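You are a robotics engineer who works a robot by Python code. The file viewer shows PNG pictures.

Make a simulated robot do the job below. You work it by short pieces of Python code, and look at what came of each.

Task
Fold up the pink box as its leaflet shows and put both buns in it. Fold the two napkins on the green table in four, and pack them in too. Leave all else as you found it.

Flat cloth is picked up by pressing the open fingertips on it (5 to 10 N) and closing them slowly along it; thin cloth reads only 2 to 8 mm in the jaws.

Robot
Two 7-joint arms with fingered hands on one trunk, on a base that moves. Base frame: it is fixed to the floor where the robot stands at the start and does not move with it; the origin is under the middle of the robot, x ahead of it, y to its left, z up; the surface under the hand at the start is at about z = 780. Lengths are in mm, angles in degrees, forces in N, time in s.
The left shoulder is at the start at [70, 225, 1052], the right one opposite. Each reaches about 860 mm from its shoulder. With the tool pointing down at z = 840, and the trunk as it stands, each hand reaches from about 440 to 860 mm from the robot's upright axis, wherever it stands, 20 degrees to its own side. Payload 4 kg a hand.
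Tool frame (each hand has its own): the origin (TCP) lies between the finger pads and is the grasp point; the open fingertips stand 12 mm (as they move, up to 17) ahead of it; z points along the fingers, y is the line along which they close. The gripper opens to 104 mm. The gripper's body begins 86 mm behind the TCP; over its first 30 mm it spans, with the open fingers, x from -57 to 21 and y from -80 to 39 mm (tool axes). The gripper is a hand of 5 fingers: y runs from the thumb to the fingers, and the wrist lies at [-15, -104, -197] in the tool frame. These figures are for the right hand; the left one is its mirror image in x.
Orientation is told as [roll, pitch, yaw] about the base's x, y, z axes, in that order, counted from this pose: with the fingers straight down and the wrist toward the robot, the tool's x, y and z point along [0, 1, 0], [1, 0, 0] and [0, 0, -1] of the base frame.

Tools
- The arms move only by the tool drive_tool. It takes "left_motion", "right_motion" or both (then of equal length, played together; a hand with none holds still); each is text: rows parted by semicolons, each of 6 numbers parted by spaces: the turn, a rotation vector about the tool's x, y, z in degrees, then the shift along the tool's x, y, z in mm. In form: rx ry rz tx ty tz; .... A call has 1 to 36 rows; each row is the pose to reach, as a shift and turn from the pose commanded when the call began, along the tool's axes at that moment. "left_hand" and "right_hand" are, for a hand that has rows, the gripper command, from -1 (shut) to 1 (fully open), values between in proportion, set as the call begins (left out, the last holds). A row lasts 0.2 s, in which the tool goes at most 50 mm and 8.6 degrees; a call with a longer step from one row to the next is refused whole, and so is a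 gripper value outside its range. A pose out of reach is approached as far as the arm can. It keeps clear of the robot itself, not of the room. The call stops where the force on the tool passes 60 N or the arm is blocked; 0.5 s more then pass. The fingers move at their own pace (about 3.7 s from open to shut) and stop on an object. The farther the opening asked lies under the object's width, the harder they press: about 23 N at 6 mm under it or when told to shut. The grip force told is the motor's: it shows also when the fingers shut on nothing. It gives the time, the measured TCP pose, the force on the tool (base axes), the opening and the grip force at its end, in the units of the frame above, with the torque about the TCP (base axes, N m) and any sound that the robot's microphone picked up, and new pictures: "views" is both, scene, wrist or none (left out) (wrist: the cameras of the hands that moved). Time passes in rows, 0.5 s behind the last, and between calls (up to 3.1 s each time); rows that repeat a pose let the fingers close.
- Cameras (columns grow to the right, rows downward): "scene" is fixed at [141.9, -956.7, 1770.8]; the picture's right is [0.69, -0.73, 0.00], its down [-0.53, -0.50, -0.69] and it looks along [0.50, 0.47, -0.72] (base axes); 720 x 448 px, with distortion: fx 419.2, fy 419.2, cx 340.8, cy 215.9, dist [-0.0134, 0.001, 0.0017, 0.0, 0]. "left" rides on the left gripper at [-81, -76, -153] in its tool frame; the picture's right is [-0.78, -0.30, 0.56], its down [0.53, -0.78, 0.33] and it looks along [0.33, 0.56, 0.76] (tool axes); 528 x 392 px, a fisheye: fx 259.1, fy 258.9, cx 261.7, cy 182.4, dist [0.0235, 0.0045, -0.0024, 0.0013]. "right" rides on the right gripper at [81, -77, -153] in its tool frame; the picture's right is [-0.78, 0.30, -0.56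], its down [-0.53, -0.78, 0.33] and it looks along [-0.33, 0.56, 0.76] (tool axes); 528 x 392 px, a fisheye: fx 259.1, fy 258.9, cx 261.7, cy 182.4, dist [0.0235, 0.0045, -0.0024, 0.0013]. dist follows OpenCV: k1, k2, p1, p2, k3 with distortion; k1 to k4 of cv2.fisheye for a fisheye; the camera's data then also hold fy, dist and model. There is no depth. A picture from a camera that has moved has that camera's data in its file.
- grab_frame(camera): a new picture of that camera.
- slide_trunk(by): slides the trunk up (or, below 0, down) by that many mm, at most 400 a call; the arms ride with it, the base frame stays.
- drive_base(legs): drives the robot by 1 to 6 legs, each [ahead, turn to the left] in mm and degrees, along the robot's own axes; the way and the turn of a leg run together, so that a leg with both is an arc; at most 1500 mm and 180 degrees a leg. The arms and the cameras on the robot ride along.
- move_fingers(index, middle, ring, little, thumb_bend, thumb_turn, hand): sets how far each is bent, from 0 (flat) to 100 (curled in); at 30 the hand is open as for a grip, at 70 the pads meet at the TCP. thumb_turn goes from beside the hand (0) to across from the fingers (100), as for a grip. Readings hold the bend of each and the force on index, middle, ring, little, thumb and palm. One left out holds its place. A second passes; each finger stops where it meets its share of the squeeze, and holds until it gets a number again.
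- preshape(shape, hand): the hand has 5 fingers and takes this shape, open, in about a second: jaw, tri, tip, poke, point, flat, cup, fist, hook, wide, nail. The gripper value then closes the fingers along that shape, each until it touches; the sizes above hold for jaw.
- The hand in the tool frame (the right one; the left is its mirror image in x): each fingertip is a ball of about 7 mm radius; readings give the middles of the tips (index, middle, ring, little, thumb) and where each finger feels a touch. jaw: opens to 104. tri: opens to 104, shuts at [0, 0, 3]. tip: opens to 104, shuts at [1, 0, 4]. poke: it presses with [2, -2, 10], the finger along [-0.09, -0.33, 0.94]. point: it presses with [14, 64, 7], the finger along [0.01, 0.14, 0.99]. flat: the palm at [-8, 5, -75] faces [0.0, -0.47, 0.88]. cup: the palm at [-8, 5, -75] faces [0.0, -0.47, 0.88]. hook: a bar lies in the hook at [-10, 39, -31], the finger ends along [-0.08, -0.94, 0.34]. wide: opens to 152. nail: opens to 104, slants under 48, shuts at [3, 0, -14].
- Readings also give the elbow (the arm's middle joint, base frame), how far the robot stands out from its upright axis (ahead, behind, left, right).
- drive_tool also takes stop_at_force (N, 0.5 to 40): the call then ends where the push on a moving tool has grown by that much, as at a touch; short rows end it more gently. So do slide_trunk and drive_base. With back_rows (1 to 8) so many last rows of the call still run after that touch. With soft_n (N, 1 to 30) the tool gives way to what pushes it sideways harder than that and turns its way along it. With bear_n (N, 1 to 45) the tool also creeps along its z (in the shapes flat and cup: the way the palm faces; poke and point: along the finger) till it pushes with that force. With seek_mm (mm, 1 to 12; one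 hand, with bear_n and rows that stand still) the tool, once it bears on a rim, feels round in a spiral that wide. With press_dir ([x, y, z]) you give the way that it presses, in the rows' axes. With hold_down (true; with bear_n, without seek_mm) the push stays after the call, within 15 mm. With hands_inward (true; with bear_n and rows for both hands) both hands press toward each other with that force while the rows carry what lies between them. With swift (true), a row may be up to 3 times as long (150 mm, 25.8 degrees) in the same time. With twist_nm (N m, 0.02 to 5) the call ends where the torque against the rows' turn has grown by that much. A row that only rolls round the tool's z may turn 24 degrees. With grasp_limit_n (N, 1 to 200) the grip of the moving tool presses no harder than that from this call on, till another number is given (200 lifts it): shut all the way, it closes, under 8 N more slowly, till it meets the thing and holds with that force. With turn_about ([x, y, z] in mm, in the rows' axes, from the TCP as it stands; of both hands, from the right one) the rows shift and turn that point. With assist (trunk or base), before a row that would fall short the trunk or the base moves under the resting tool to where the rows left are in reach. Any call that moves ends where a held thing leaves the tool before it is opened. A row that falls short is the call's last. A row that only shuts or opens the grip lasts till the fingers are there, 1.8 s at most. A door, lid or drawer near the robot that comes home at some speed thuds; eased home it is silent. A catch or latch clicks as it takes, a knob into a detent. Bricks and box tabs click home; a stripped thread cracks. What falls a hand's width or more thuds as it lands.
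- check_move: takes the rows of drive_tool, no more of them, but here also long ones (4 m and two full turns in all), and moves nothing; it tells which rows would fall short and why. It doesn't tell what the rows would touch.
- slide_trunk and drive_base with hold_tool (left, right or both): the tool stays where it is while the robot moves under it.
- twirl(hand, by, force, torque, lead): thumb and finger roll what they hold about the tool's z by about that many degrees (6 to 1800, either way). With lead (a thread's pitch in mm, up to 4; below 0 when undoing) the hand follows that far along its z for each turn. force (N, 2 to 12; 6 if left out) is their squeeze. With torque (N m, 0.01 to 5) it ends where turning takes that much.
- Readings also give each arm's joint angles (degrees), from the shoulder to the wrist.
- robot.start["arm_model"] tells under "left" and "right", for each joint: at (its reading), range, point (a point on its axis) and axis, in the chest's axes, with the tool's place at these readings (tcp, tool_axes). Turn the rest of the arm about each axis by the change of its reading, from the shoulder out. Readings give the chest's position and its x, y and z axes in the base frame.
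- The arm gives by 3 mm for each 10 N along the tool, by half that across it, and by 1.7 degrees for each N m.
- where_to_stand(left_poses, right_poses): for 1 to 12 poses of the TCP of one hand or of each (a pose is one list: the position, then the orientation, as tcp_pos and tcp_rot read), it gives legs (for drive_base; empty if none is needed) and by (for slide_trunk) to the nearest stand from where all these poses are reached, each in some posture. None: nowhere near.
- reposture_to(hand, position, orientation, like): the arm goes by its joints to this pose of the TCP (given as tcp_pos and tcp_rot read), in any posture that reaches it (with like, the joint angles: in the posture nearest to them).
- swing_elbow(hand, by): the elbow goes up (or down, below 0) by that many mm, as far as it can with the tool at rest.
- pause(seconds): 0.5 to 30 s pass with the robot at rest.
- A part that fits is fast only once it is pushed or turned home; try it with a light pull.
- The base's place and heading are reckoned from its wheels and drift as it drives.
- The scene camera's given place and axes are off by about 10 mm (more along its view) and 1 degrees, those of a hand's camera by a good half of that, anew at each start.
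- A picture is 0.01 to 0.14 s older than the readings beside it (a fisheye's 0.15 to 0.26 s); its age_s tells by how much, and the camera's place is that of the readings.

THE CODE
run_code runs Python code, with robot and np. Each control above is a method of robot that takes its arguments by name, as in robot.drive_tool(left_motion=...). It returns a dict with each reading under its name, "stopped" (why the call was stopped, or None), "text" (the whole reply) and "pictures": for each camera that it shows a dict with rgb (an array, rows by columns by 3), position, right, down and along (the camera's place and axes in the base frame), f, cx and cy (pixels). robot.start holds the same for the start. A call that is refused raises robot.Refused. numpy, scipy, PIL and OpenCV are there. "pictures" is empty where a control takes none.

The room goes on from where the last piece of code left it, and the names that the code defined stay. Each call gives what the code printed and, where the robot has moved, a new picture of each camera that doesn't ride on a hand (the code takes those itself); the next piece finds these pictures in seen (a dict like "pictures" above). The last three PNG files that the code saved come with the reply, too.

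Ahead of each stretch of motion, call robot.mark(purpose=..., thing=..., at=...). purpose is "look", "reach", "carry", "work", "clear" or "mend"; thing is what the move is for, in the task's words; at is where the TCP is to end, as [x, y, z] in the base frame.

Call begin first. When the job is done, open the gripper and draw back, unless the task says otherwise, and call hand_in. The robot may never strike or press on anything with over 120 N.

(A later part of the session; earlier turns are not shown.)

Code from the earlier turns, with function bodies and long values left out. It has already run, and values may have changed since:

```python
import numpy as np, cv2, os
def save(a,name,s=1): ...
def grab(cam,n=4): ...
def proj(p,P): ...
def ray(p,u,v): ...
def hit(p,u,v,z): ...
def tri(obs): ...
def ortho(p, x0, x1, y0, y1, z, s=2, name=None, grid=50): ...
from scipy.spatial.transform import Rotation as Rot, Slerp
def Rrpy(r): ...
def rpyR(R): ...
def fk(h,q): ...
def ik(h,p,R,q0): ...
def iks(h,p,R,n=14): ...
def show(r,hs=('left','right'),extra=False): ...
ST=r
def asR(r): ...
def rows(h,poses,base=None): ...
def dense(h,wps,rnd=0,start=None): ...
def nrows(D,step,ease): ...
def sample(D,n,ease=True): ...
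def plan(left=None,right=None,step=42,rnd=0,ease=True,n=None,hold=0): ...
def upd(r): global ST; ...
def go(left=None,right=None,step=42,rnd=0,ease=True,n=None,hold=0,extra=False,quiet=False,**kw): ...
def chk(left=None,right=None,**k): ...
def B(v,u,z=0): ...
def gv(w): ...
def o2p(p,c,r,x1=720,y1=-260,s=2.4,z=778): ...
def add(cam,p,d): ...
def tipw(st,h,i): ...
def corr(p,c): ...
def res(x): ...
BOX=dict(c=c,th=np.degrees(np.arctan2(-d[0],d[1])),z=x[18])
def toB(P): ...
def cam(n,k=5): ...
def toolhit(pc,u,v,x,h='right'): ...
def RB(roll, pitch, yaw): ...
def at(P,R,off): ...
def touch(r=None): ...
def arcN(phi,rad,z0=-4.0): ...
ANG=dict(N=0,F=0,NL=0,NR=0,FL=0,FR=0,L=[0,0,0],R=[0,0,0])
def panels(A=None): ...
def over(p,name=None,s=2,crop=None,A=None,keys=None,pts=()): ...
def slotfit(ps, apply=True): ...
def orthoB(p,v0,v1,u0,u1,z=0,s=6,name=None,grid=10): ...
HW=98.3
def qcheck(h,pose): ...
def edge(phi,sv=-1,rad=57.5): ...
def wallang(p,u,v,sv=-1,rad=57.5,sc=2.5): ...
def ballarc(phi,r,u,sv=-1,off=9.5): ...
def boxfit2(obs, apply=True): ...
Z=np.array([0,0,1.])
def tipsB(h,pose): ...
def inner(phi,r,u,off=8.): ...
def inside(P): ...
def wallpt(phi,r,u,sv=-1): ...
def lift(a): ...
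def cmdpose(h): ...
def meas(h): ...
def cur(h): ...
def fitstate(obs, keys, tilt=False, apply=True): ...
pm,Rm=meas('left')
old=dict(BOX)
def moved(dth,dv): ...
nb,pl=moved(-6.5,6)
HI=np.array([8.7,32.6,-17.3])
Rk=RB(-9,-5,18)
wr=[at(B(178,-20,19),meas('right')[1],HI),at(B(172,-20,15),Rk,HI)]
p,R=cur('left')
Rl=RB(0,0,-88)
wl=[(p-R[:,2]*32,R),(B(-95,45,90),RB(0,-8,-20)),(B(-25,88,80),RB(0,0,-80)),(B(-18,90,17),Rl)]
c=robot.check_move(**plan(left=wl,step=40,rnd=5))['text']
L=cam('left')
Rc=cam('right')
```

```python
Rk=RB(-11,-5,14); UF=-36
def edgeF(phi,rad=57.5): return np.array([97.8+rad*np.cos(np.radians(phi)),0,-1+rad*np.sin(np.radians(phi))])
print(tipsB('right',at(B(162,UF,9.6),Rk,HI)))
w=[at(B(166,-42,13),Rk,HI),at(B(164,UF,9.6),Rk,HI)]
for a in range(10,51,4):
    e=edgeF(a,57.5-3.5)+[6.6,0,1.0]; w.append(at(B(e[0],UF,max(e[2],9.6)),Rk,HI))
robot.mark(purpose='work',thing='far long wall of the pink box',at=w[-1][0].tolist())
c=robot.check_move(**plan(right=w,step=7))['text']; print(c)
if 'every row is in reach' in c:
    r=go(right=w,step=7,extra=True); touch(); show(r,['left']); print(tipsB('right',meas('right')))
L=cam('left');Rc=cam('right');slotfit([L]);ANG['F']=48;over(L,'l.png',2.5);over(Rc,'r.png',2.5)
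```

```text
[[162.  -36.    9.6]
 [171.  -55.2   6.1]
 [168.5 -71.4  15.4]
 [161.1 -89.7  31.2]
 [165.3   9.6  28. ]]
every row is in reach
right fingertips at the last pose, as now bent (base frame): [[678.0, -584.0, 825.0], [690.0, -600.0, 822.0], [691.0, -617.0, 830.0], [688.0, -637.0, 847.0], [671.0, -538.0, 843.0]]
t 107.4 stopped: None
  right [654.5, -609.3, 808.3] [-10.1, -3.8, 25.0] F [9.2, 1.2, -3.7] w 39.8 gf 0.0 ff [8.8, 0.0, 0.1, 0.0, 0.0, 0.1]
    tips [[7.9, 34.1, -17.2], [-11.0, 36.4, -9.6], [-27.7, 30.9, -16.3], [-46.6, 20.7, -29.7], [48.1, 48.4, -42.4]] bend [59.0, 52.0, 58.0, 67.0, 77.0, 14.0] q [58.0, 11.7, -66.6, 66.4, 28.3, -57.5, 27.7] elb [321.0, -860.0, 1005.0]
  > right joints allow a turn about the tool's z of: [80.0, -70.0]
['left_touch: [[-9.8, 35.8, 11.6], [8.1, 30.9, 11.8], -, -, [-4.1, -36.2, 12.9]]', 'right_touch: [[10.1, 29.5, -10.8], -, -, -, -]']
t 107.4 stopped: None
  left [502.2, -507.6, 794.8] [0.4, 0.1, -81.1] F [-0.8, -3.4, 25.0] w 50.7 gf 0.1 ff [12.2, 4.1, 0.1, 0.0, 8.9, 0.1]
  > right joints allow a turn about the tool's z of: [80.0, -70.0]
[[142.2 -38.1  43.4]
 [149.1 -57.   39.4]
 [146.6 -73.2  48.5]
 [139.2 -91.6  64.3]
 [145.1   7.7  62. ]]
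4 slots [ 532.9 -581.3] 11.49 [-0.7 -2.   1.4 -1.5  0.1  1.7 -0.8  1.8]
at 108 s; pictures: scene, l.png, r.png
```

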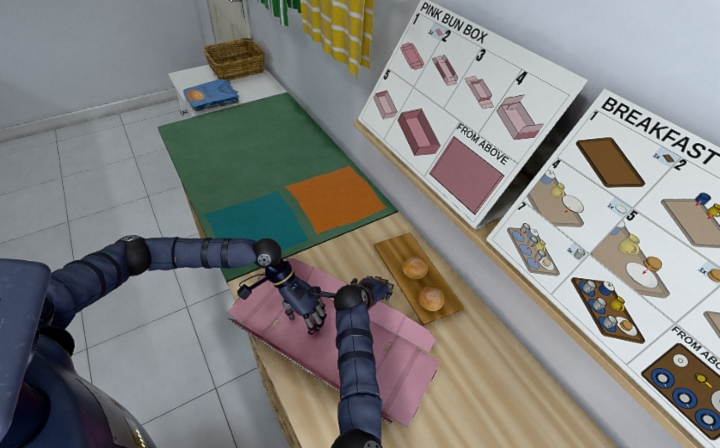

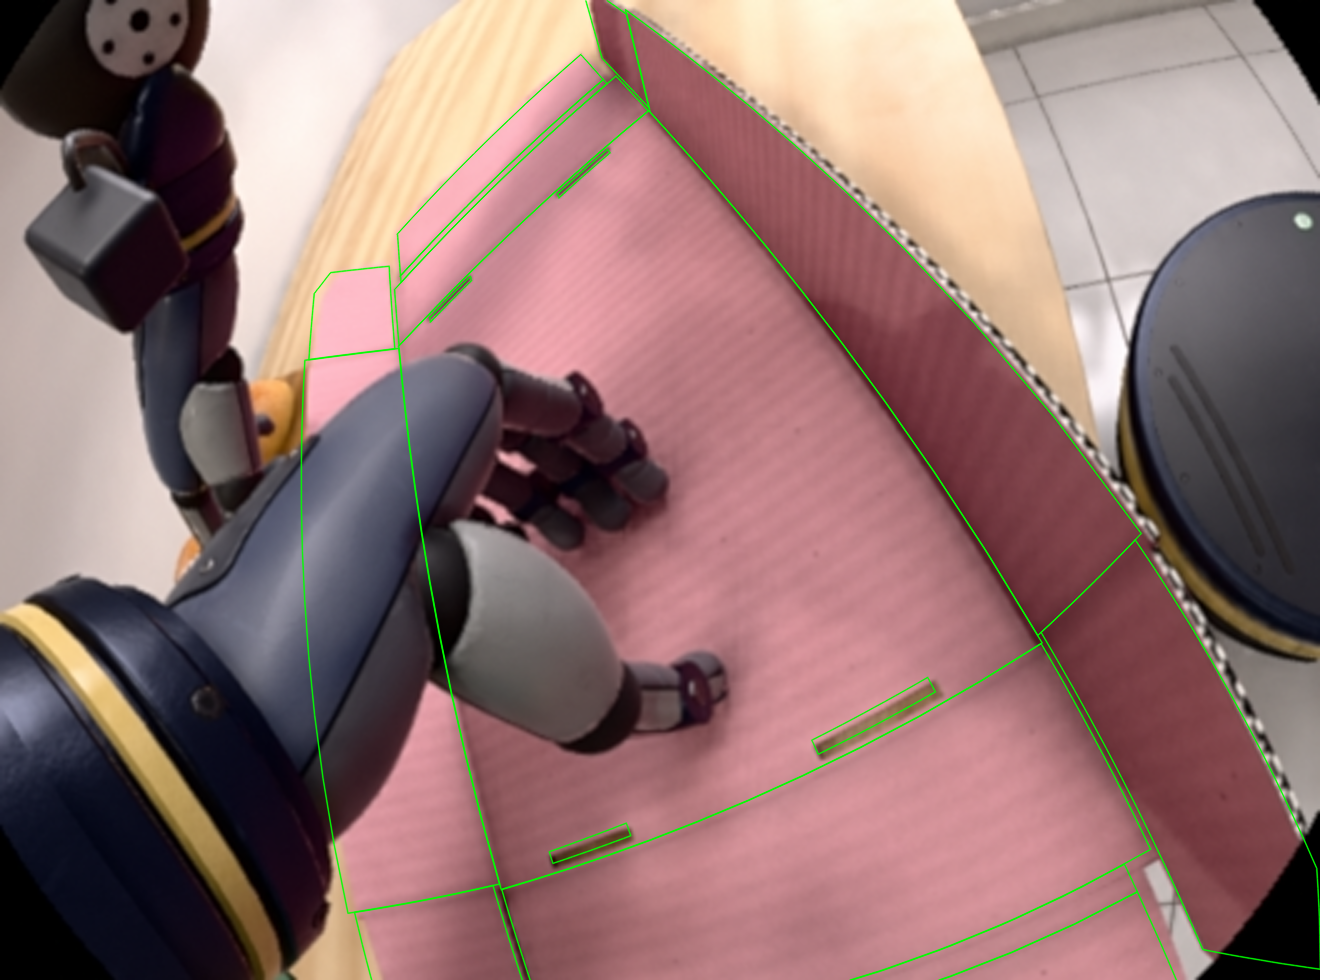

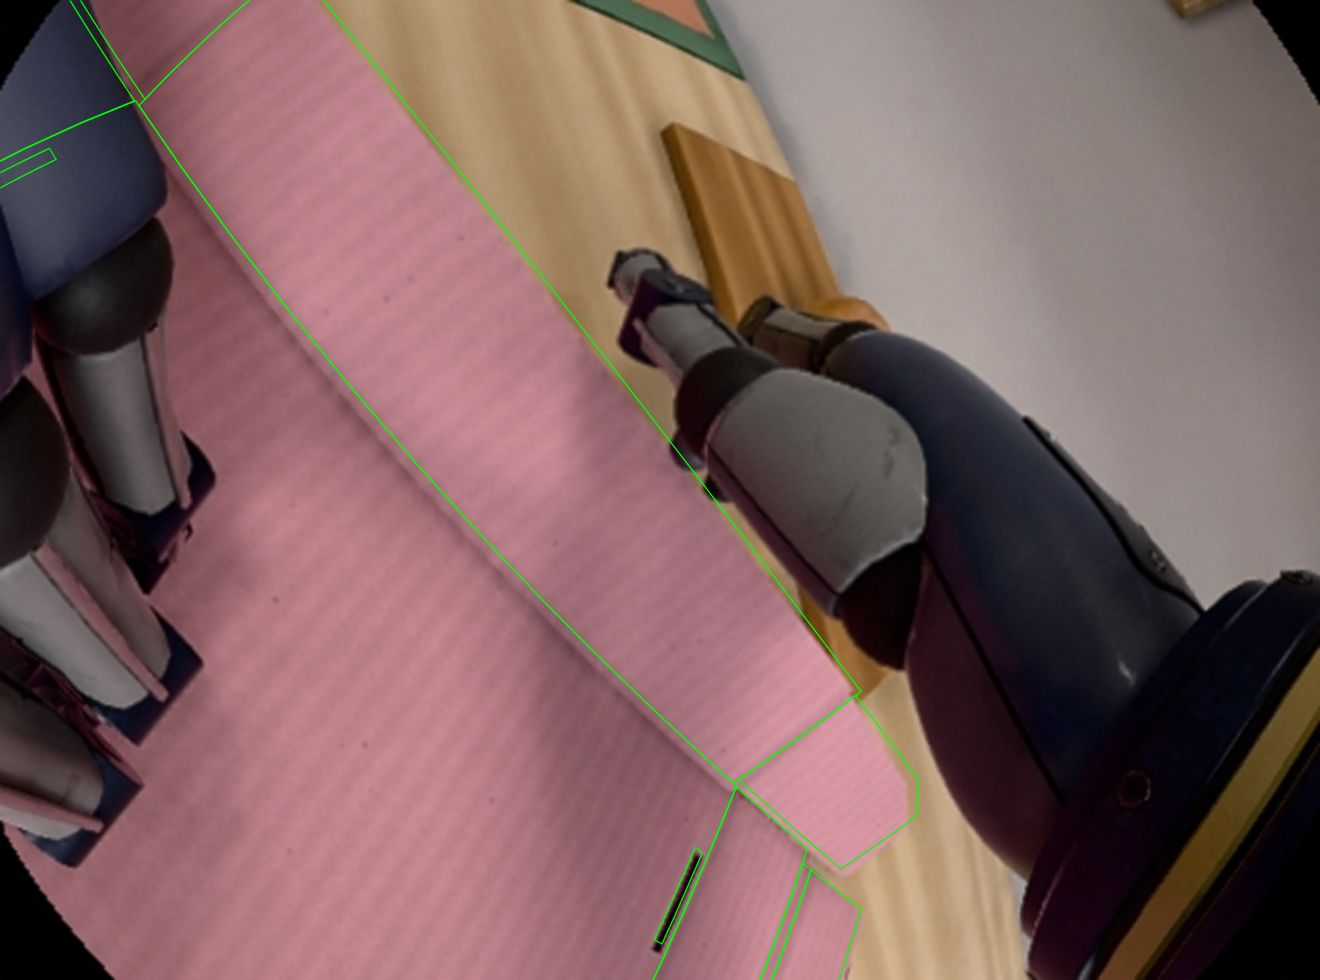

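```python
BOX['c']=np.array([532.3,-580.3]);BOX['th']=11.6
pc,Rc_=cur('right'); c0=toB(pc+Rc_@HI); print('cmd index',c0, edgeF(50,54)+[6.6,0,1])
off=c0-edgeF(50,54); off[1]=0
w=[]
for a in list(range(54,165,5)):
    c_=edgeF(a,54)+off; t=np.radians(a); n=np.array([np.sin(t),0,-np.cos(t)]); d=(c_-np.array([97.8,0,-1]))@n
    need=np.interp(a,[100,130,165],[0,6.0,7.5])
    if d<need: c_=c_+n*(need-d)
    w.append(at(B(c_[0],c0[1],c_[2]),Rc_,HI))
print(tipsB('right',w[-1]))
c=robot.check_move(**plan(right=w,step=10))['text']; print(c)
if 'every row is in reach' in c:
    robot.mark(purpose='work',thing='far long wall of the pink box',at=w[-1][0].tolist())
    r=go(right=w,step=10,extra=True); touch(); show(r,['left']); print(tipsB('right',meas('right')))
L=cam('left');Rc=cam('right');ANG['F']=160;over(L,'l.png',2.5);over(Rc,'r.png',2.5)
```

```text
cmd index [141.82787921 -34.395941    43.2196096 ] [139.11053092   0.          41.36639993]
[[ 57.4 -34.8  18.9]
 [ 64.6 -53.6  14.9]
 [ 62.1 -69.9  24.1]
 [ 55.  -88.3  39.9]
 [ 60.   11.   37.6]]
every row is in reach
right fingertips at the last pose, as now bent (base frame): [[594.0, -603.0, 800.0], [606.0, -619.0, 797.0], [607.0, -636.0, 806.0], [604.0, -655.0, 822.0], [587.0, -556.0, 819.0]]
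t 110.8 stopped: None
  right [573.8, -625.1, 800.8] [-9.6, -6.3, 25.1] F [10.0, 0.2, 22.7] w 39.8 gf 0.0 ff [22.1, 0.0, 0.0, 0.0, 0.0, 0.0]
    tips [[8.0, 35.0, -18.6], [-11.0, 36.4, -9.6], [-27.7, 30.9, -16.3], [-46.6, 20.7, -29.7], [48.1, 48.4, -42.4]] bend [59.0, 52.0, 58.0, 67.0, 77.0, 14.0] q [49.8, 22.3, -67.7, 90.1, 20.1, -63.7, 38.2] elb [283.0, -919.0, 975.0]
  > right joints allow a turn about the tool's z of: [100.0, -110.0]
['left_touch: [[-9.6, 35.0, 12.2], [7.3, 30.6, 11.8], -, -, [-3.8, -38.3, 10.7]]', 'right_touch: [[10.7, 30.9, -11.8], -, -, -, -]']
t 110.8 stopped: None
  left [501.5, -507.6, 794.6] [0.7, -0.1, -80.8] F [1.9, -4.8, 26.3] w 51.7 gf 0.0 ff [6.6, 4.9, 0.0, 0.1, 13.1, 0.1]
  > right joints allow a turn about the tool's z of: [100.0, -110.0]
[[ 61.1 -33.9  38.8]
 [ 67.8 -53.1  33.3]
 [ 65.  -69.5  42. ]
 [ 57.3 -88.2  57.2]
 [ 62.1  11.1  57. ]]
at 111 s; pictures: scene, l.png, r.png
```

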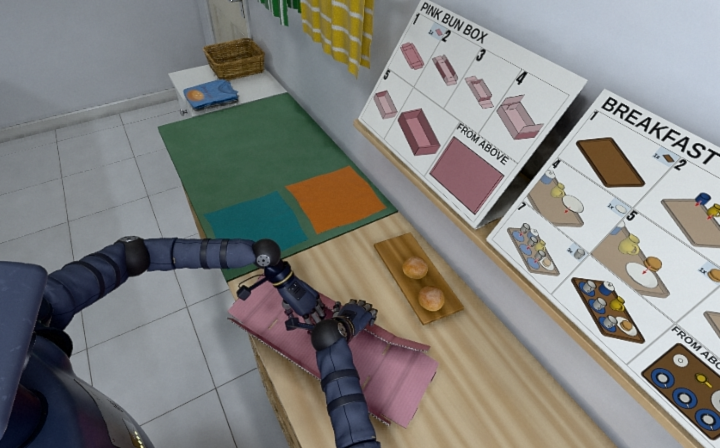

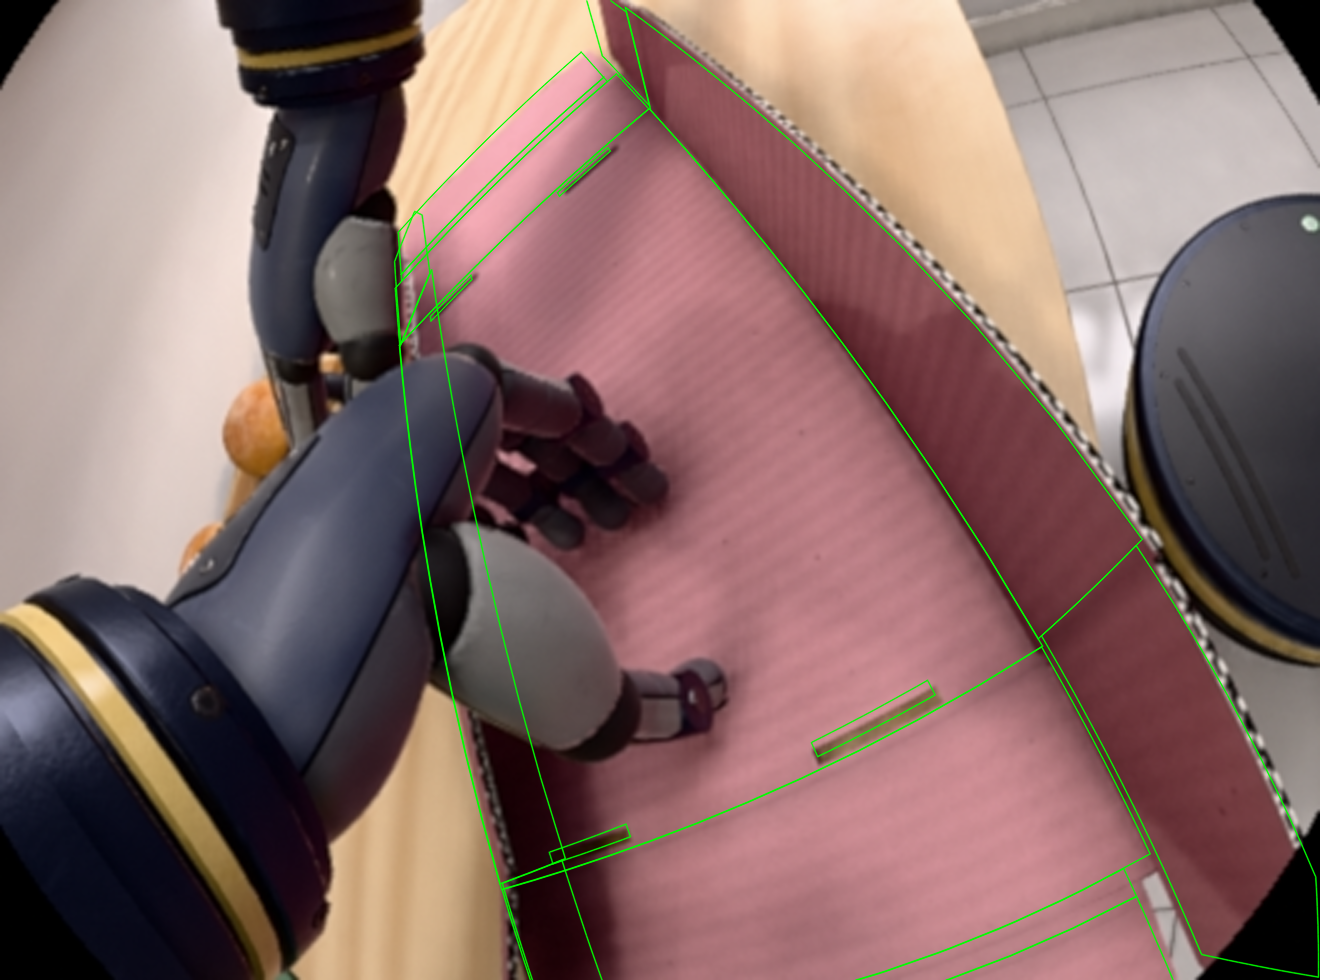

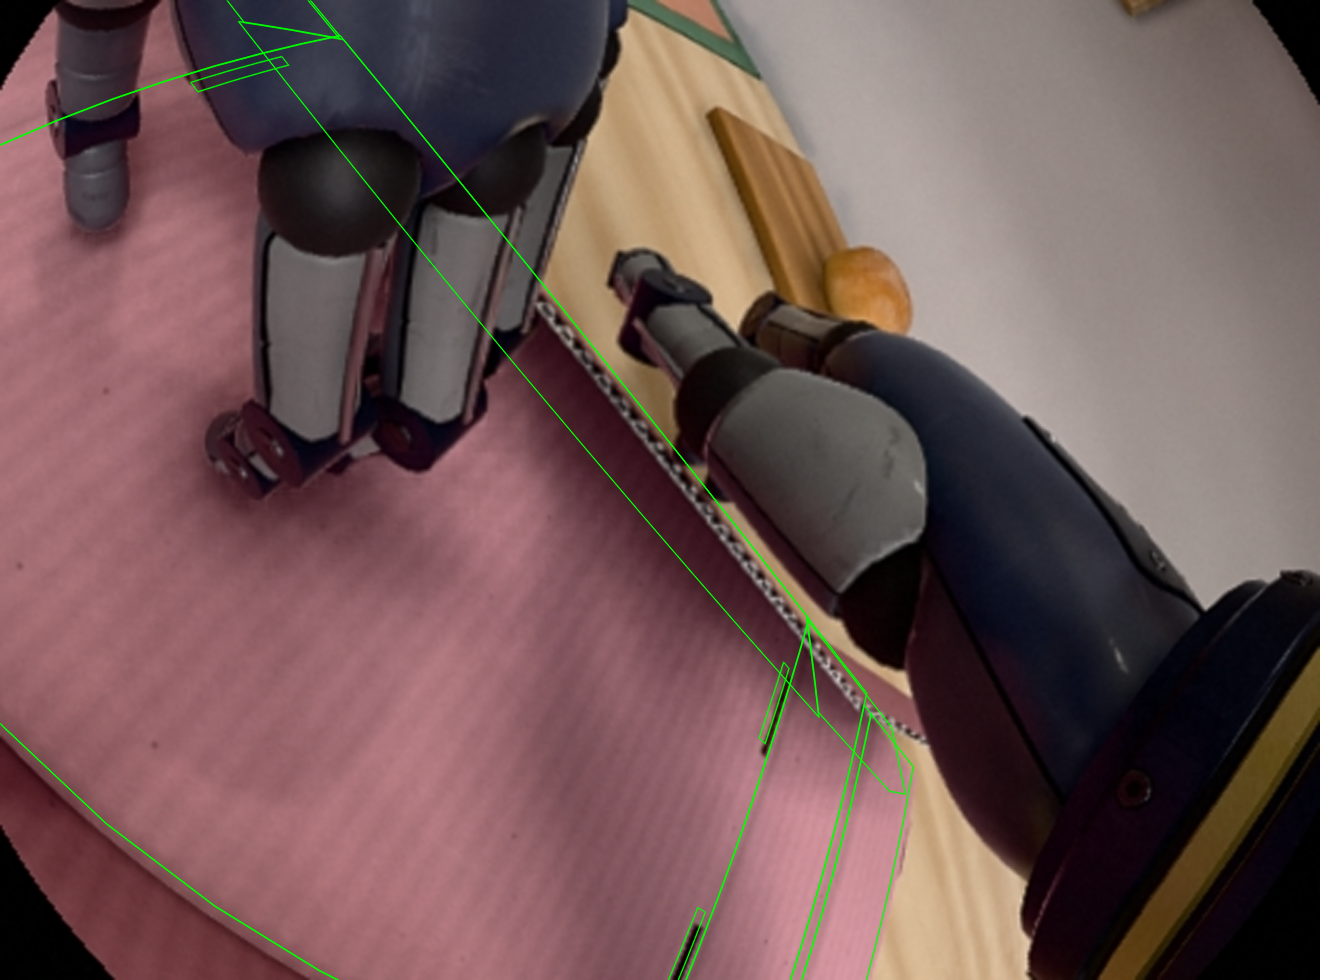

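```python
pm,Rm=meas('right'); w=[]
for a in (140,125,110,95,80,72):
    c_=edgeF(a,57.5)+[8,0,5]; w.append(at(B(c_[0],-35,c_[2]),Rk,HI))
Re=RB(0,3,12)
w+=[at(B(132,-50,78),Rk,HI),at(B(140,-150,98),Re,HI),at(B(112,-205,95),Re,HI)]
c=robot.check_move(**plan(right=w,step=26,rnd=3))['text']; print(c)
if 'every row is in reach' in c:
    robot.mark(purpose='clear',thing='far long wall of the pink box',at=w[-1][0].tolist())
    r=go(right=w,step=26,rnd=3)
    robot.mark(purpose='reach',thing='far right ear of the pink box',at=B(60,-220,35).tolist())
    r=upd(robot.move_fingers(hand='right',index=28,middle=100,ring=100,little=100)); show(r,['right'],True)
L=cam('left');Rc=cam('right');ANG['F']=70;over(L,'l.png',2.5);over(Rc,'r.png',2.5)
```

```text
every row is in reach
right fingertips at the last pose, as now bent (base frame): [[686.0, -759.0, 876.0], [695.0, -776.0, 868.0], [696.0, -794.0, 874.0], [695.0, -815.0, 888.0], [683.0, -716.0, 900.0]]
t 114.9 stopped: None
  right [655.2, -780.4, 860.4] [0.8, 3.7, 23.3] F [0.1, 1.5, -0.8] w 39.8 gf 0.0 ff [0.1, 0.0, 0.0, 0.0, 0.0, 0.1]
  > right joints allow a turn about the tool's z of: [110.0, -50.0]
t 116.2 stopped: None
  right [655.1, -780.4, 860.2] [0.8, 3.7, 23.3] F [-0.1, 1.9, -1.0] w 47.6 gf 0.1 ff [0.0, 0.1, 0.0, 0.0, 0.0, 0.0]
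    tips [[5.6, 19.3, -7.6], [-10.5, 5.6, -23.1], [-26.8, 2.6, -29.4], [-43.9, -0.8, -42.8], [48.1, 48.4, -42.4]] bend [68.0, 79.0, 80.0, 83.0, 77.0, 14.0] q [61.0, 30.6, -56.2, 68.3, 57.9, -63.1, 6.0] elb [301.0, -965.0, 1039.0]
at 116 s; pictures: scene, l.png, r.png
```

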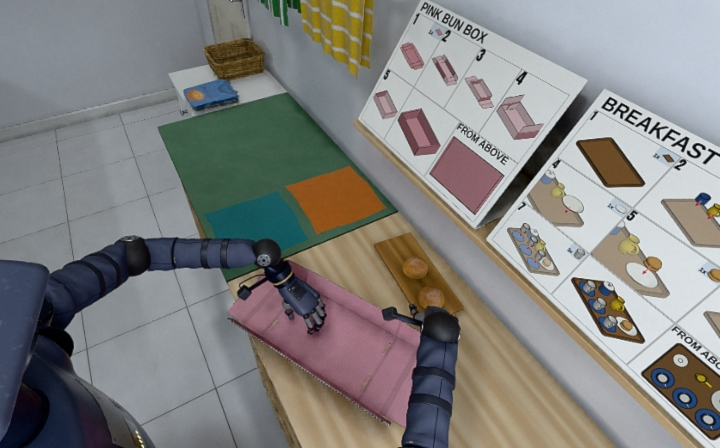

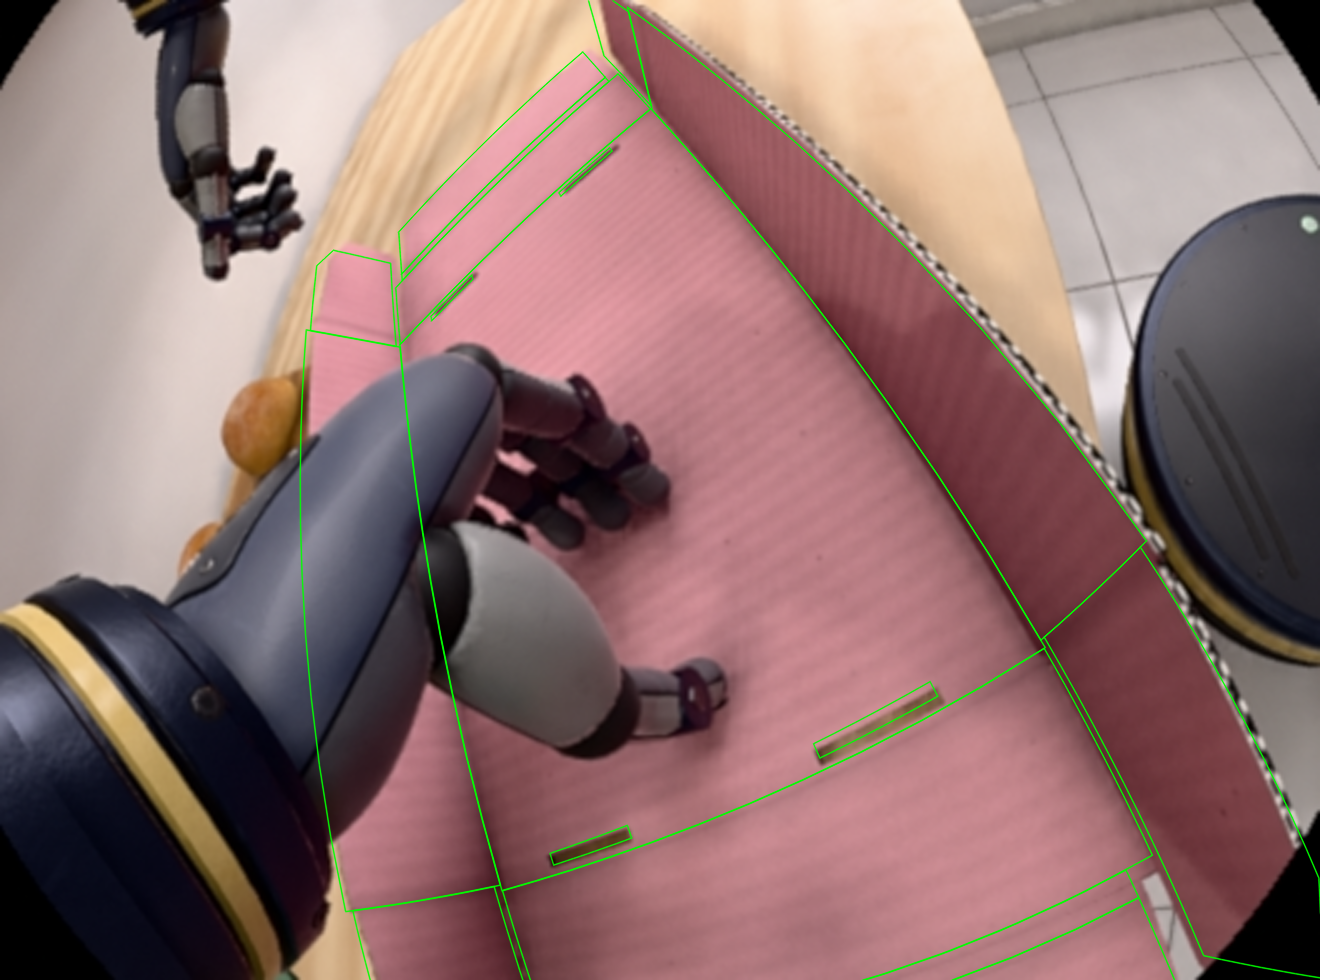

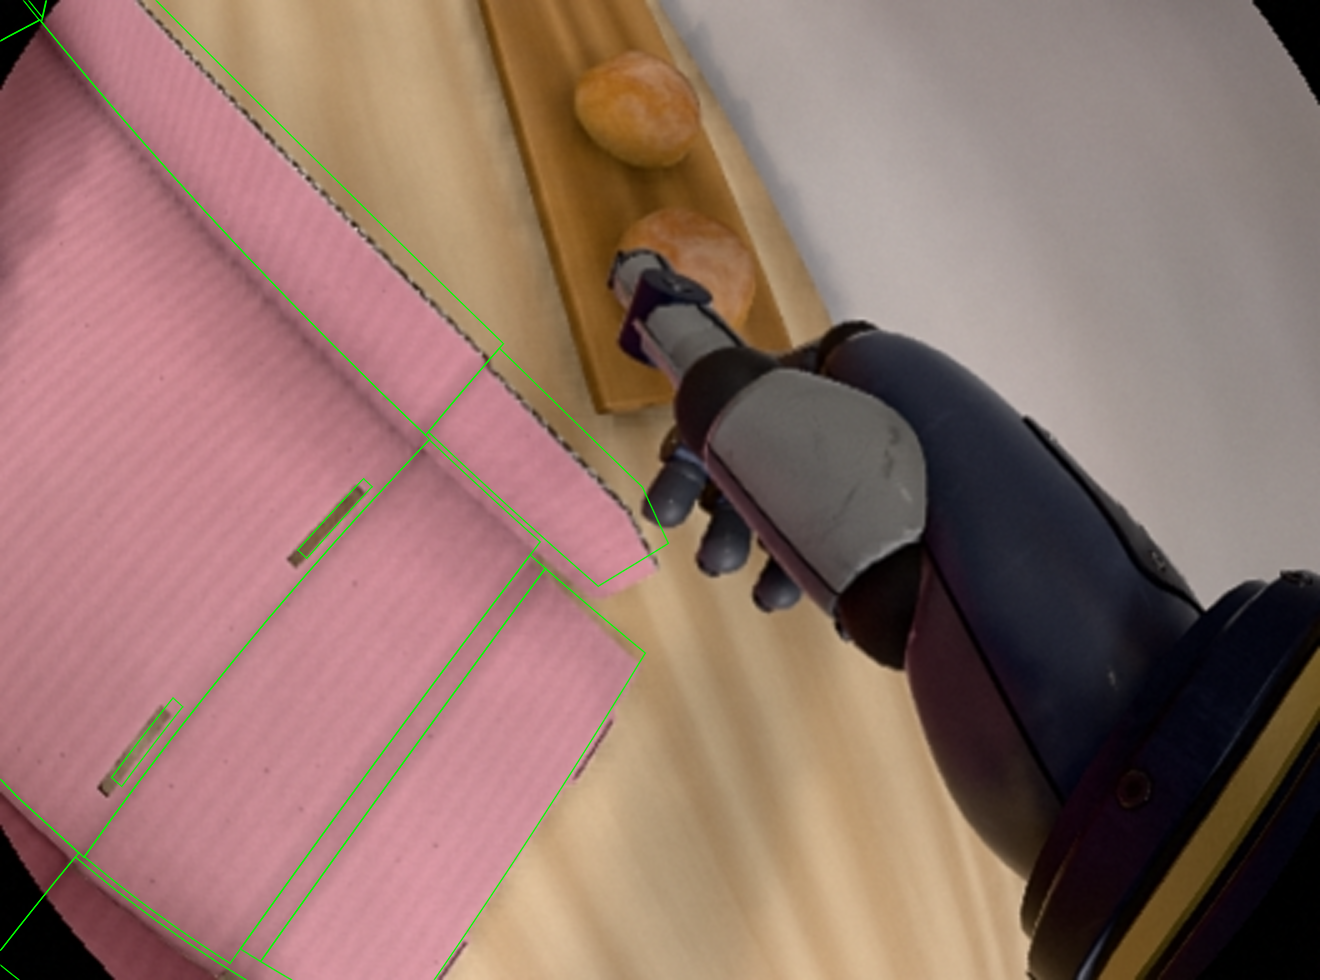

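```python
r=upd(robot.pause(seconds=1.0)); show(r,['right'],True); print(r['right_shape'])
fitstate([(L,878,724,None,(-51.3,141.85,0)),(L,590,847,None,(51.3,141.85,0)),(L,590,170,None,(-51.3,-141.85,0)),(L,455,296,None,(51.3,-141.85,0)),(Rc,327,526,None,(51.3,-141.85,0)),(Rc,135,751,None,(-51.3,-141.85,0)),
  (Rc,200,65,'F',(1,2)),(Rc,400,268,'F',(1,2)),(L,900,235,'N',(1,2)),(L,1100,465,'N',(1,2)),(Rc,594,597,'FR',4),(Rc,580,460,'FR',(1,2))],['F','N','FR'])
Rc=cam('right');over(Rc,'r.png',2.5)
```

```text
t 117.2 stopped: None
  right [655.1, -780.3, 860.3] [0.8, 3.7, 23.3] F [-0.3, 1.9, -1.0] w 48.3 gf 0.1 ff [0.0, 0.1, 0.0, 0.0, 0.0, 0.1]
    tips [[6.1, 29.7, 1.5], [-10.2, -8.0, -48.5], [-25.5, -8.5, -53.3], [-41.0, -8.0, -61.2], [48.1, 48.4, -42.4]] bend [55.0, 94.0, 94.0, 96.0, 77.0, 14.0] q [61.0, 30.6, -56.2, 68.3, 57.8, -63.1, 6.0] elb [301.0, -965.0, 1039.0]
fingers
[ 529.9 -580.1   10.9] {'F': 75.1, 'N': 65.6, 'FR': 0.1} [ 0.1  0.  -0.1 -0.5  0.4 -1.   0.2 -1.2  0.2 -0.5  0.5 -1.1 -0.1 -0.7
 -0.9  0.6 -1.  -0.   0.9]
at 117 s; pictures: scene, r.png
```

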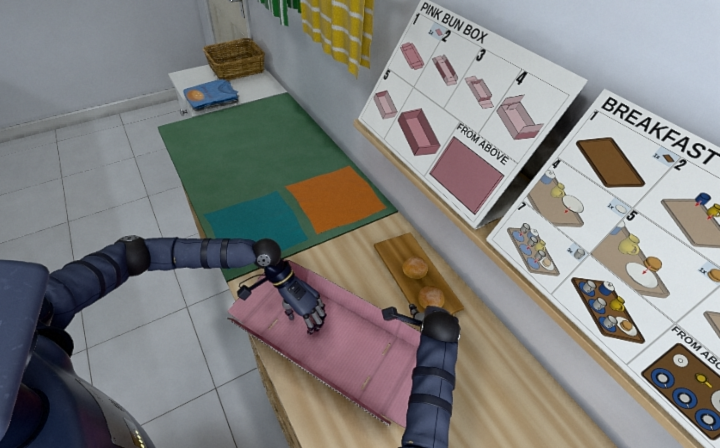

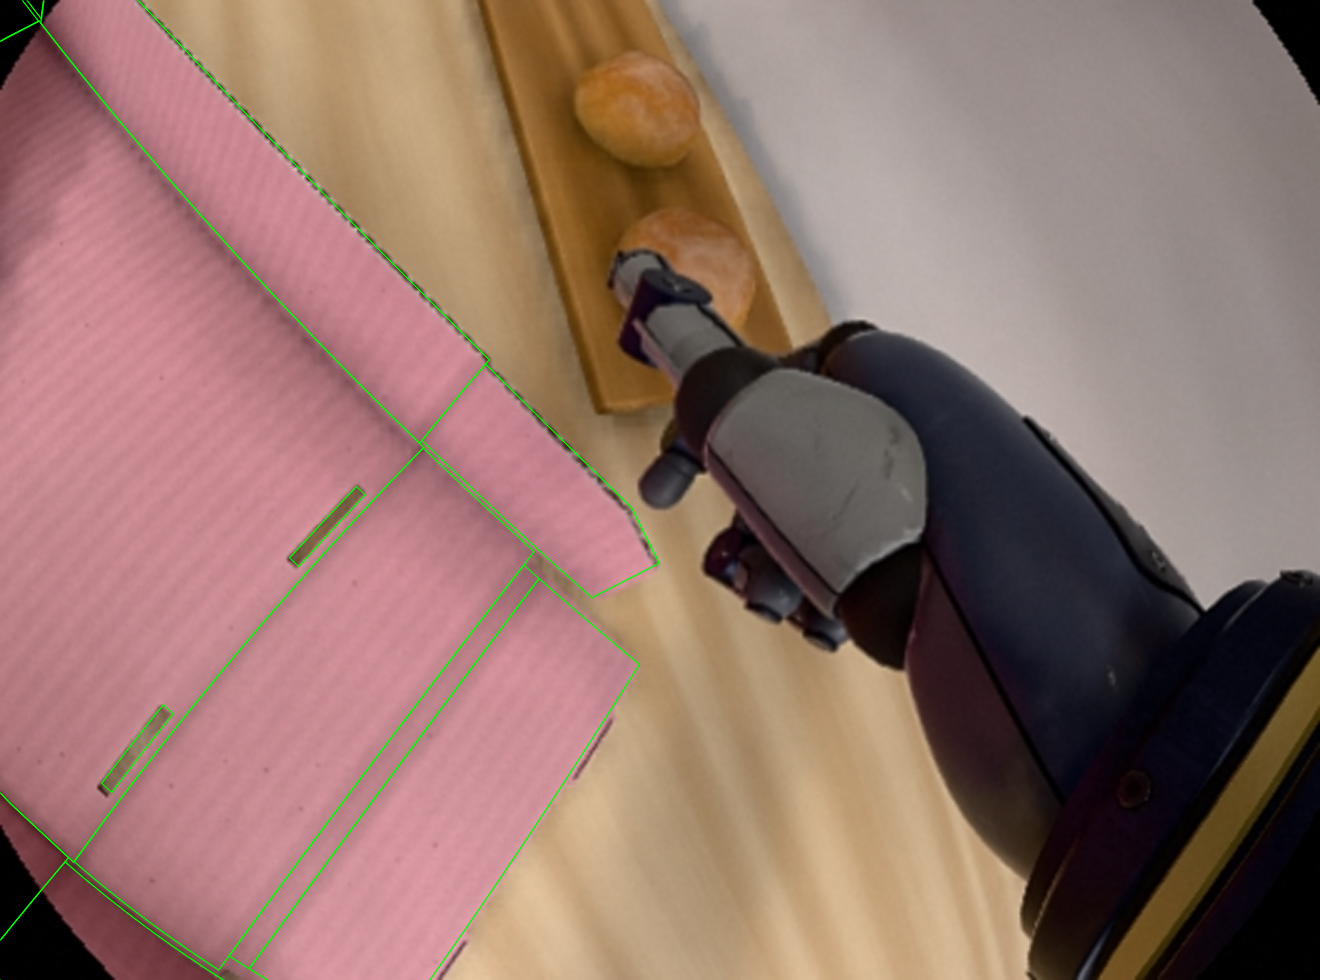

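```python
def earpt(k,b,s=62,h=36,off=9.0,wall=None):
    sv=1 if k[0]=='F' else -1; su=1 if k[1]=='L' else -1
    a=np.radians(ANG[k[0]] if wall is None else wall); b=np.radians(b); U=np.array([0,1.,0])
    d=np.array([sv*np.cos(a),0,np.sin(a)]); n=np.array([-sv*np.sin(a),0,np.cos(a)])
    q=np.array([sv*HW,su*146,0])+s*(su*U*np.cos(b)+n*np.sin(b))+h*d+off*(su*U*np.sin(b)-n*np.cos(b))
    return B(*q)
print('board corner',toB(hit(Rc,603/2.5,413/2.5,781)),hit(Rc,603/2.5,413/2.5,781))
IX=np.array([6.2,60.5,2.5]); Re=RB(0,4,12)
w=[at(earpt('FR',-6,h=78),Re,IX)]
robot.mark(purpose='reach',thing='far right ear of the pink box',at=at(earpt('FR',-6),Re,IX)[0].tolist())
r=go(right=w,n=5,extra=True)
for b in (-6,45,90,140): print(b,toB(earpt('FR',b)).round(),toB(earpt('NR',b)).round())
```

```text
board corner [ 168.53519757 -192.9184889    -1.71304315] [ 731.95255298 -737.56006253  781.        ]
t 118.7 stopped: None
  right [647.4, -787.4, 861.0] [0.1, 3.8, 23.2] F [1.9, 1.6, -2.7] w 48.3 gf 0.1 ff [0.0, 0.1, 0.1, 0.1, 0.0, 0.0]
    tips [[5.3, 51.3, 3.1], [-10.3, -7.2, -56.9], [-25.4, -9.0, -62.3], [-38.9, -10.1, -67.1], [48.1, 48.4, -42.4]] bend [36.0, 100.0, 100.0, 100.0, 34.0, 37.0] q [60.3, 32.4, -56.1, 71.0, 57.3, -63.6, 6.9] elb [295.0, -974.0, 1038.0]
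  > right joints allow a turn about the tool's z of: [110.0, -60.0]
-6 [ 122. -207.   31.] [-127. -207.   26.]
45 [  71. -196.   44.] [ -79. -196.   48.]
90 [  48. -155.   51.] [ -57. -155.   58.]
140 [  62. -104.   47.] [ -71. -104.   52.]
at 119 s; pictures: scene
```

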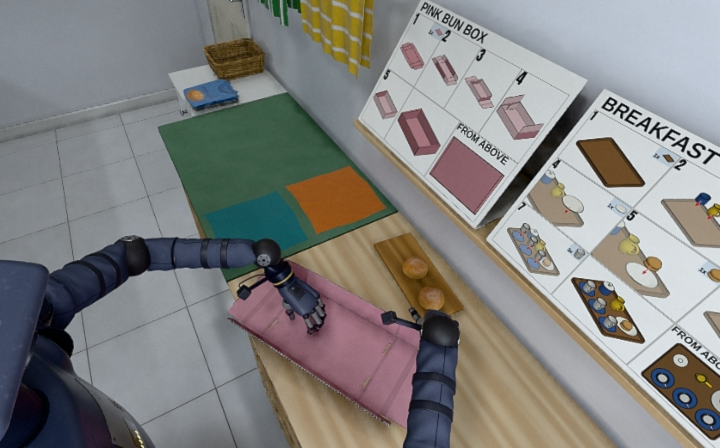

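```python
w=[at(earpt('FR',-9,h=50),Re,IX),at(earpt('FR',-5,h=38),Re,IX)]+[at(earpt('FR',b,h=np.interp(b,[0,90,140],[38,32,30])),Re,IX) for b in range(8,139,10)]
c=robot.check_move(**plan(right=w,step=18))['text']; print(c)
if 'every row is in reach' in c:
    robot.mark(purpose='work',thing='far right ear of the pink box',at=w[-1][0].tolist())
    r=go(right=w,step=18,extra=True); touch(); print(tipsB('right',meas('right')))
L=cam('left');Rc=cam('right');ANG['FR']=138;over(L,'l.png',2.5);over(Rc,'r.png',2.5)
```

```text
every row is in reach
right fingertips at the last pose, as now bent (base frame): [[600.0, -676.0, 823.0], [557.0, -712.0, 888.0], [561.0, -726.0, 893.0], [566.0, -739.0, 898.0], [584.0, -636.0, 869.0]]
t 122.0 stopped: None
  right [555.9, -701.8, 830.3] [-0.1, 4.2, 22.7] F [-1.1, -0.5, -0.7] w 49.6 gf 0.7 ff [0.4, 0.0, 0.0, 0.1, 0.0, 0.0]
    tips [[2.6, 60.0, 2.0], [-10.3, -7.2, -56.9], [-25.4, -9.0, -62.3], [-38.9, -10.1, -67.1], [48.1, 48.4, -42.4]] bend [28.0, 100.0, 100.0, 100.0, 34.0, 37.0] q [51.7, 32.9, -59.9, 93.9, 43.3, -69.0, 29.4] elb [271.0, -975.0, 1001.0]
  > right joints allow a turn about the tool's z of: [80.0, -110.0]
['left_touch: [[-10.2, 34.5, 11.7], [7.0, 30.7, 11.8], -, -, [-3.6, -37.0, 12.3]]', 'right_touch: [[7.2, 67.8, 4.8], -, -, -, -]']
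[[  60.4 -109.7   41.2]
 [   1.6 -135.   104.9]
 [   3.3 -150.1  110.4]
 [   5.3 -163.4  115.3]
 [  42.9  -66.8   86.2]]
at 123 s; pictures: scene, l.png, r.png
```

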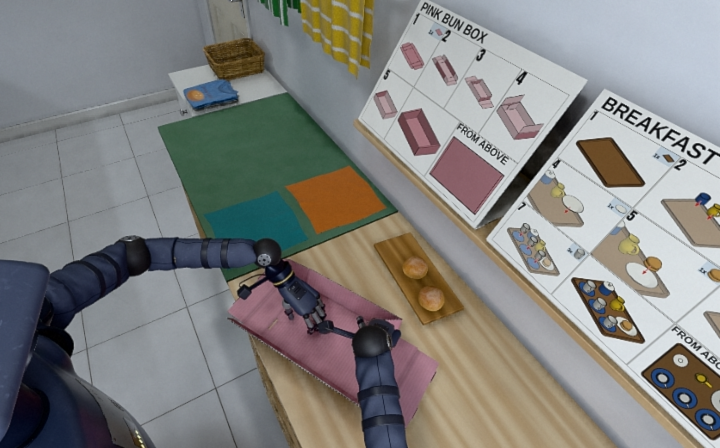

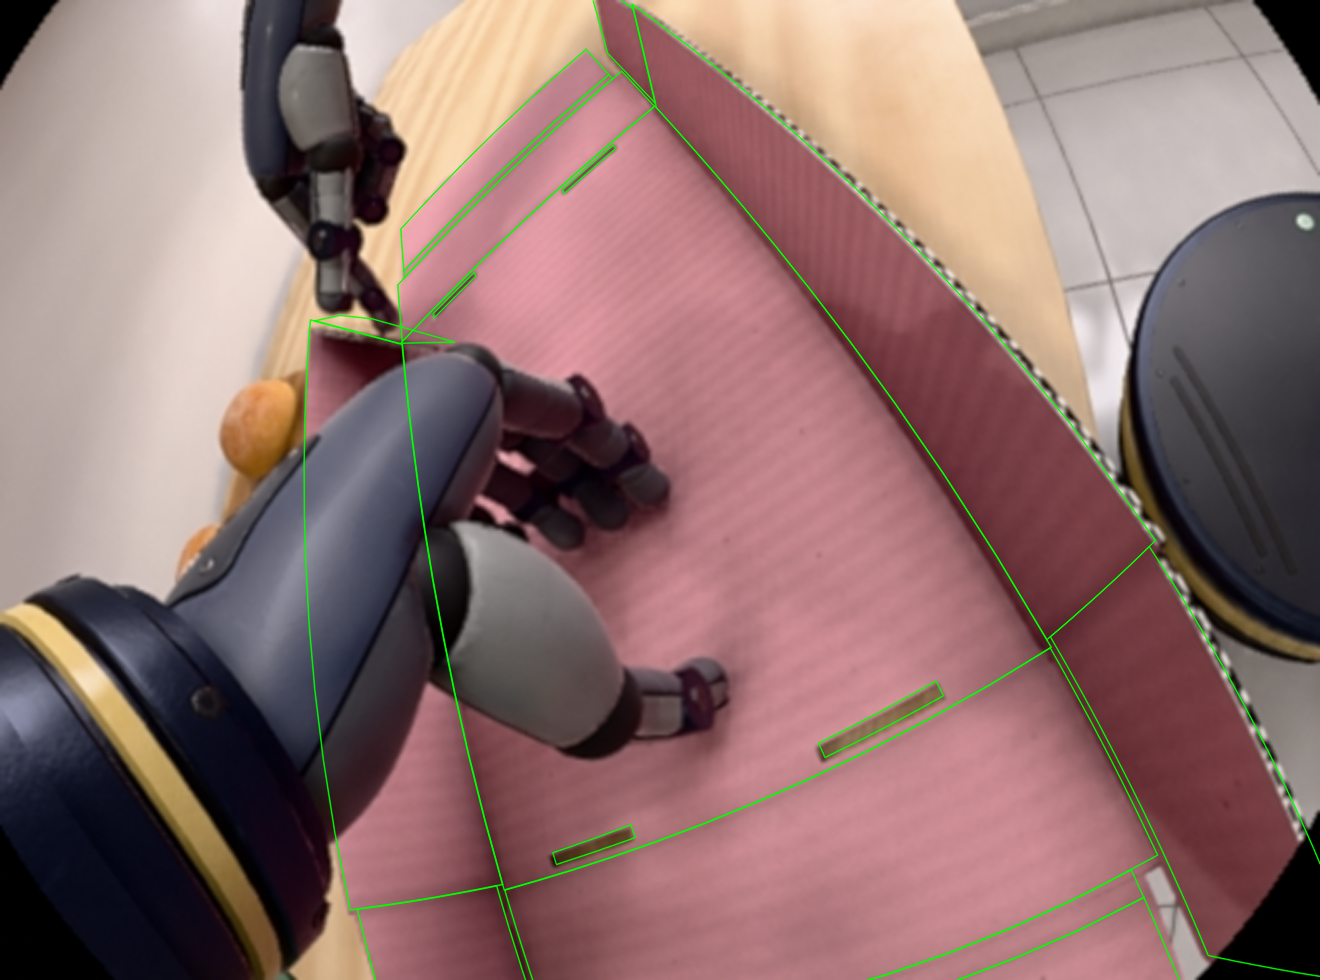

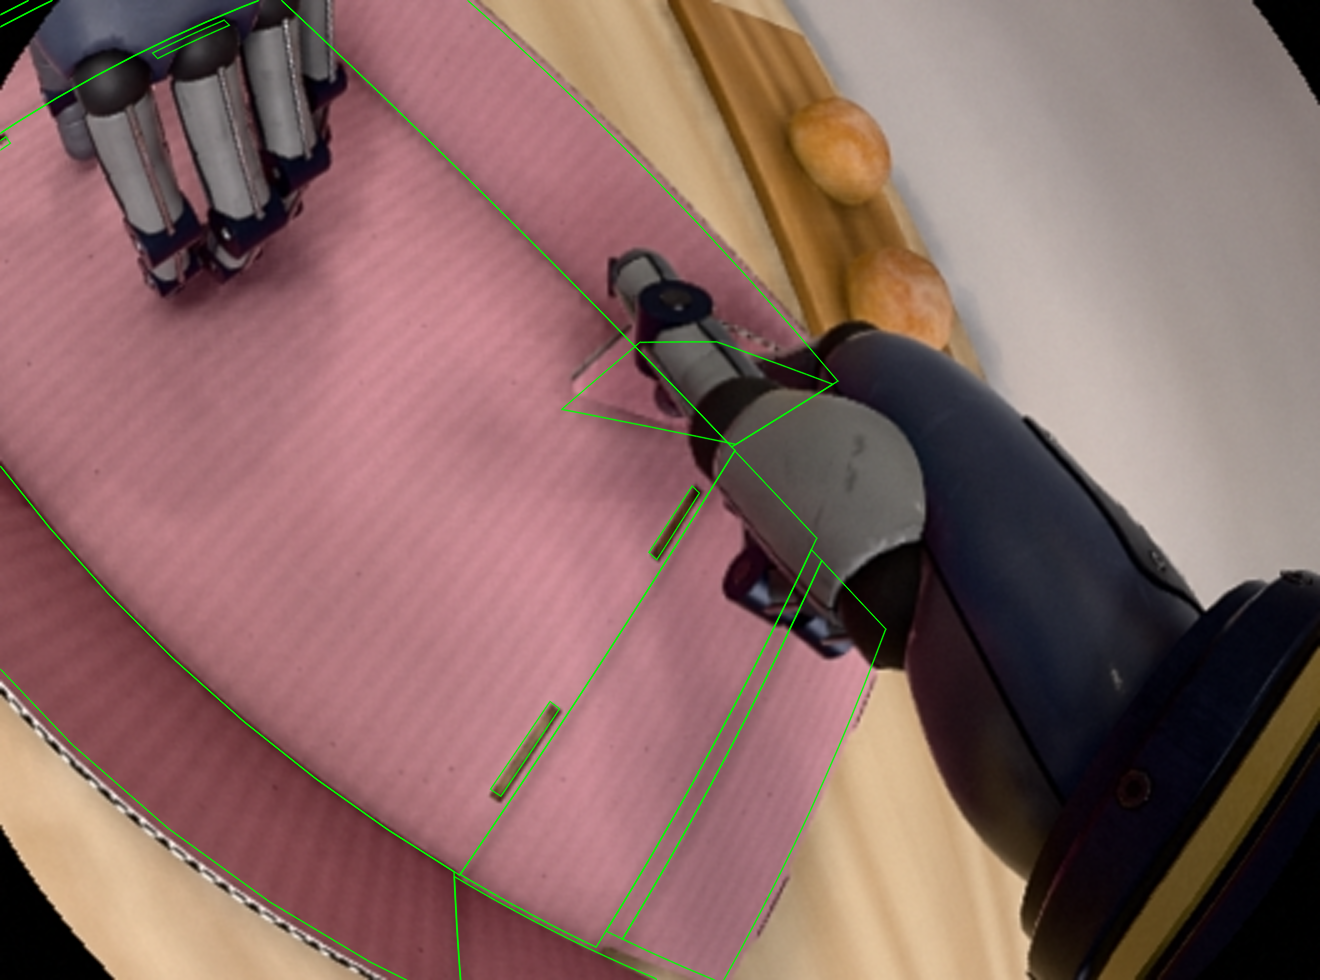

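```python
IX=np.array([4.5,60.5,2.2])
w=[at(earpt('FR',b,h=33),Re,IX) for b in (122,105,88,72,60)]+[at(B(20,-212,62),Re,IX),at(B(-90,-212,76),Re,IX),at(B(-140,-208,72),Re,IX),at(B(-143,-207,50),Re,IX),at(B(-140,-207,36),Re,IX)]
w2=[at(earpt('NR',b,h=np.interp(b,[0,90,140],[42,32,30])),Re,IX) for b in range(-2,139,10)]
c=robot.check_move(**plan(right=w+w2,step=30))['text']; print(c)
if 'every row is in reach' in c:
    robot.mark(purpose='reach',thing='near right ear of the pink box',at=w[-1][0].tolist())
    r=go(right=w,step=34,rnd=3)
    robot.mark(purpose='work',thing='near right ear of the pink box',at=w2[-1][0].tolist())
    r=go(right=w2,step=18,extra=True); touch(); print(tipsB('right',meas('right')))
L=cam('left');Rc=cam('right');ANG['FR']=75;ANG['NR']=138;over(L,'l.png',2.5);over(Rc,'r.png',2.5)
```

```text
every row is in reach
right fingertips at the last pose, as now bent (base frame): [[484.0, -694.0, 825.0], [432.0, -734.0, 889.0], [436.0, -749.0, 894.0], [440.0, -761.0, 900.0], [460.0, -660.0, 868.0]]
t 126.6 stopped: None
  right [380.0, -838.9, 821.8] [-3.1, 2.2, 22.1] F [1.0, -0.5, -0.8] w 47.6 gf 0.0 ff [0.0, 0.0, 0.1, 0.1, 0.0, 0.1]
  > right joints allow a turn about the tool's z of: [70.0, -220.0]
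t 129.7 stopped: None
  right [430.7, -725.0, 836.3] [-0.1, 3.9, 23.0] F [2.1, -0.4, -0.3] w 43.9 gf 0.3 ff [0.5, 0.0, 0.0, 0.1, 0.0, 0.0]
    tips [[12.2, 62.8, 0.5], [-10.3, -7.2, -56.9], [-25.4, -9.0, -62.3], [-38.9, -10.1, -67.1], [48.1, 48.4, -42.4]] bend [26.0, 100.0, 100.0, 100.0, 34.0, 35.0] q [42.0, 47.5, -60.0, 122.2, 37.8, -73.8, 42.4] elb [205.0, -1042.0, 1003.0]
  > right joints allow a turn about the tool's z of: [120.0, -210.0]
['left_touch: [[-10.0, 35.7, 10.5], [6.9, 29.6, 12.1], -, -, [-4.2, -32.4, 11.2]]', 'right_touch: [[16.1, 58.9, 3.8], -, -, -, -]']
[[ -66.2  -98.4   48.8]
 [-126.  -134.1  110.9]
 [-124.2 -149.2  116.4]
 [-122.1 -162.5  121.3]
 [ -84.9  -65.7   92.5]]
at 132 s; pictures: scene, l.png, r.png
```

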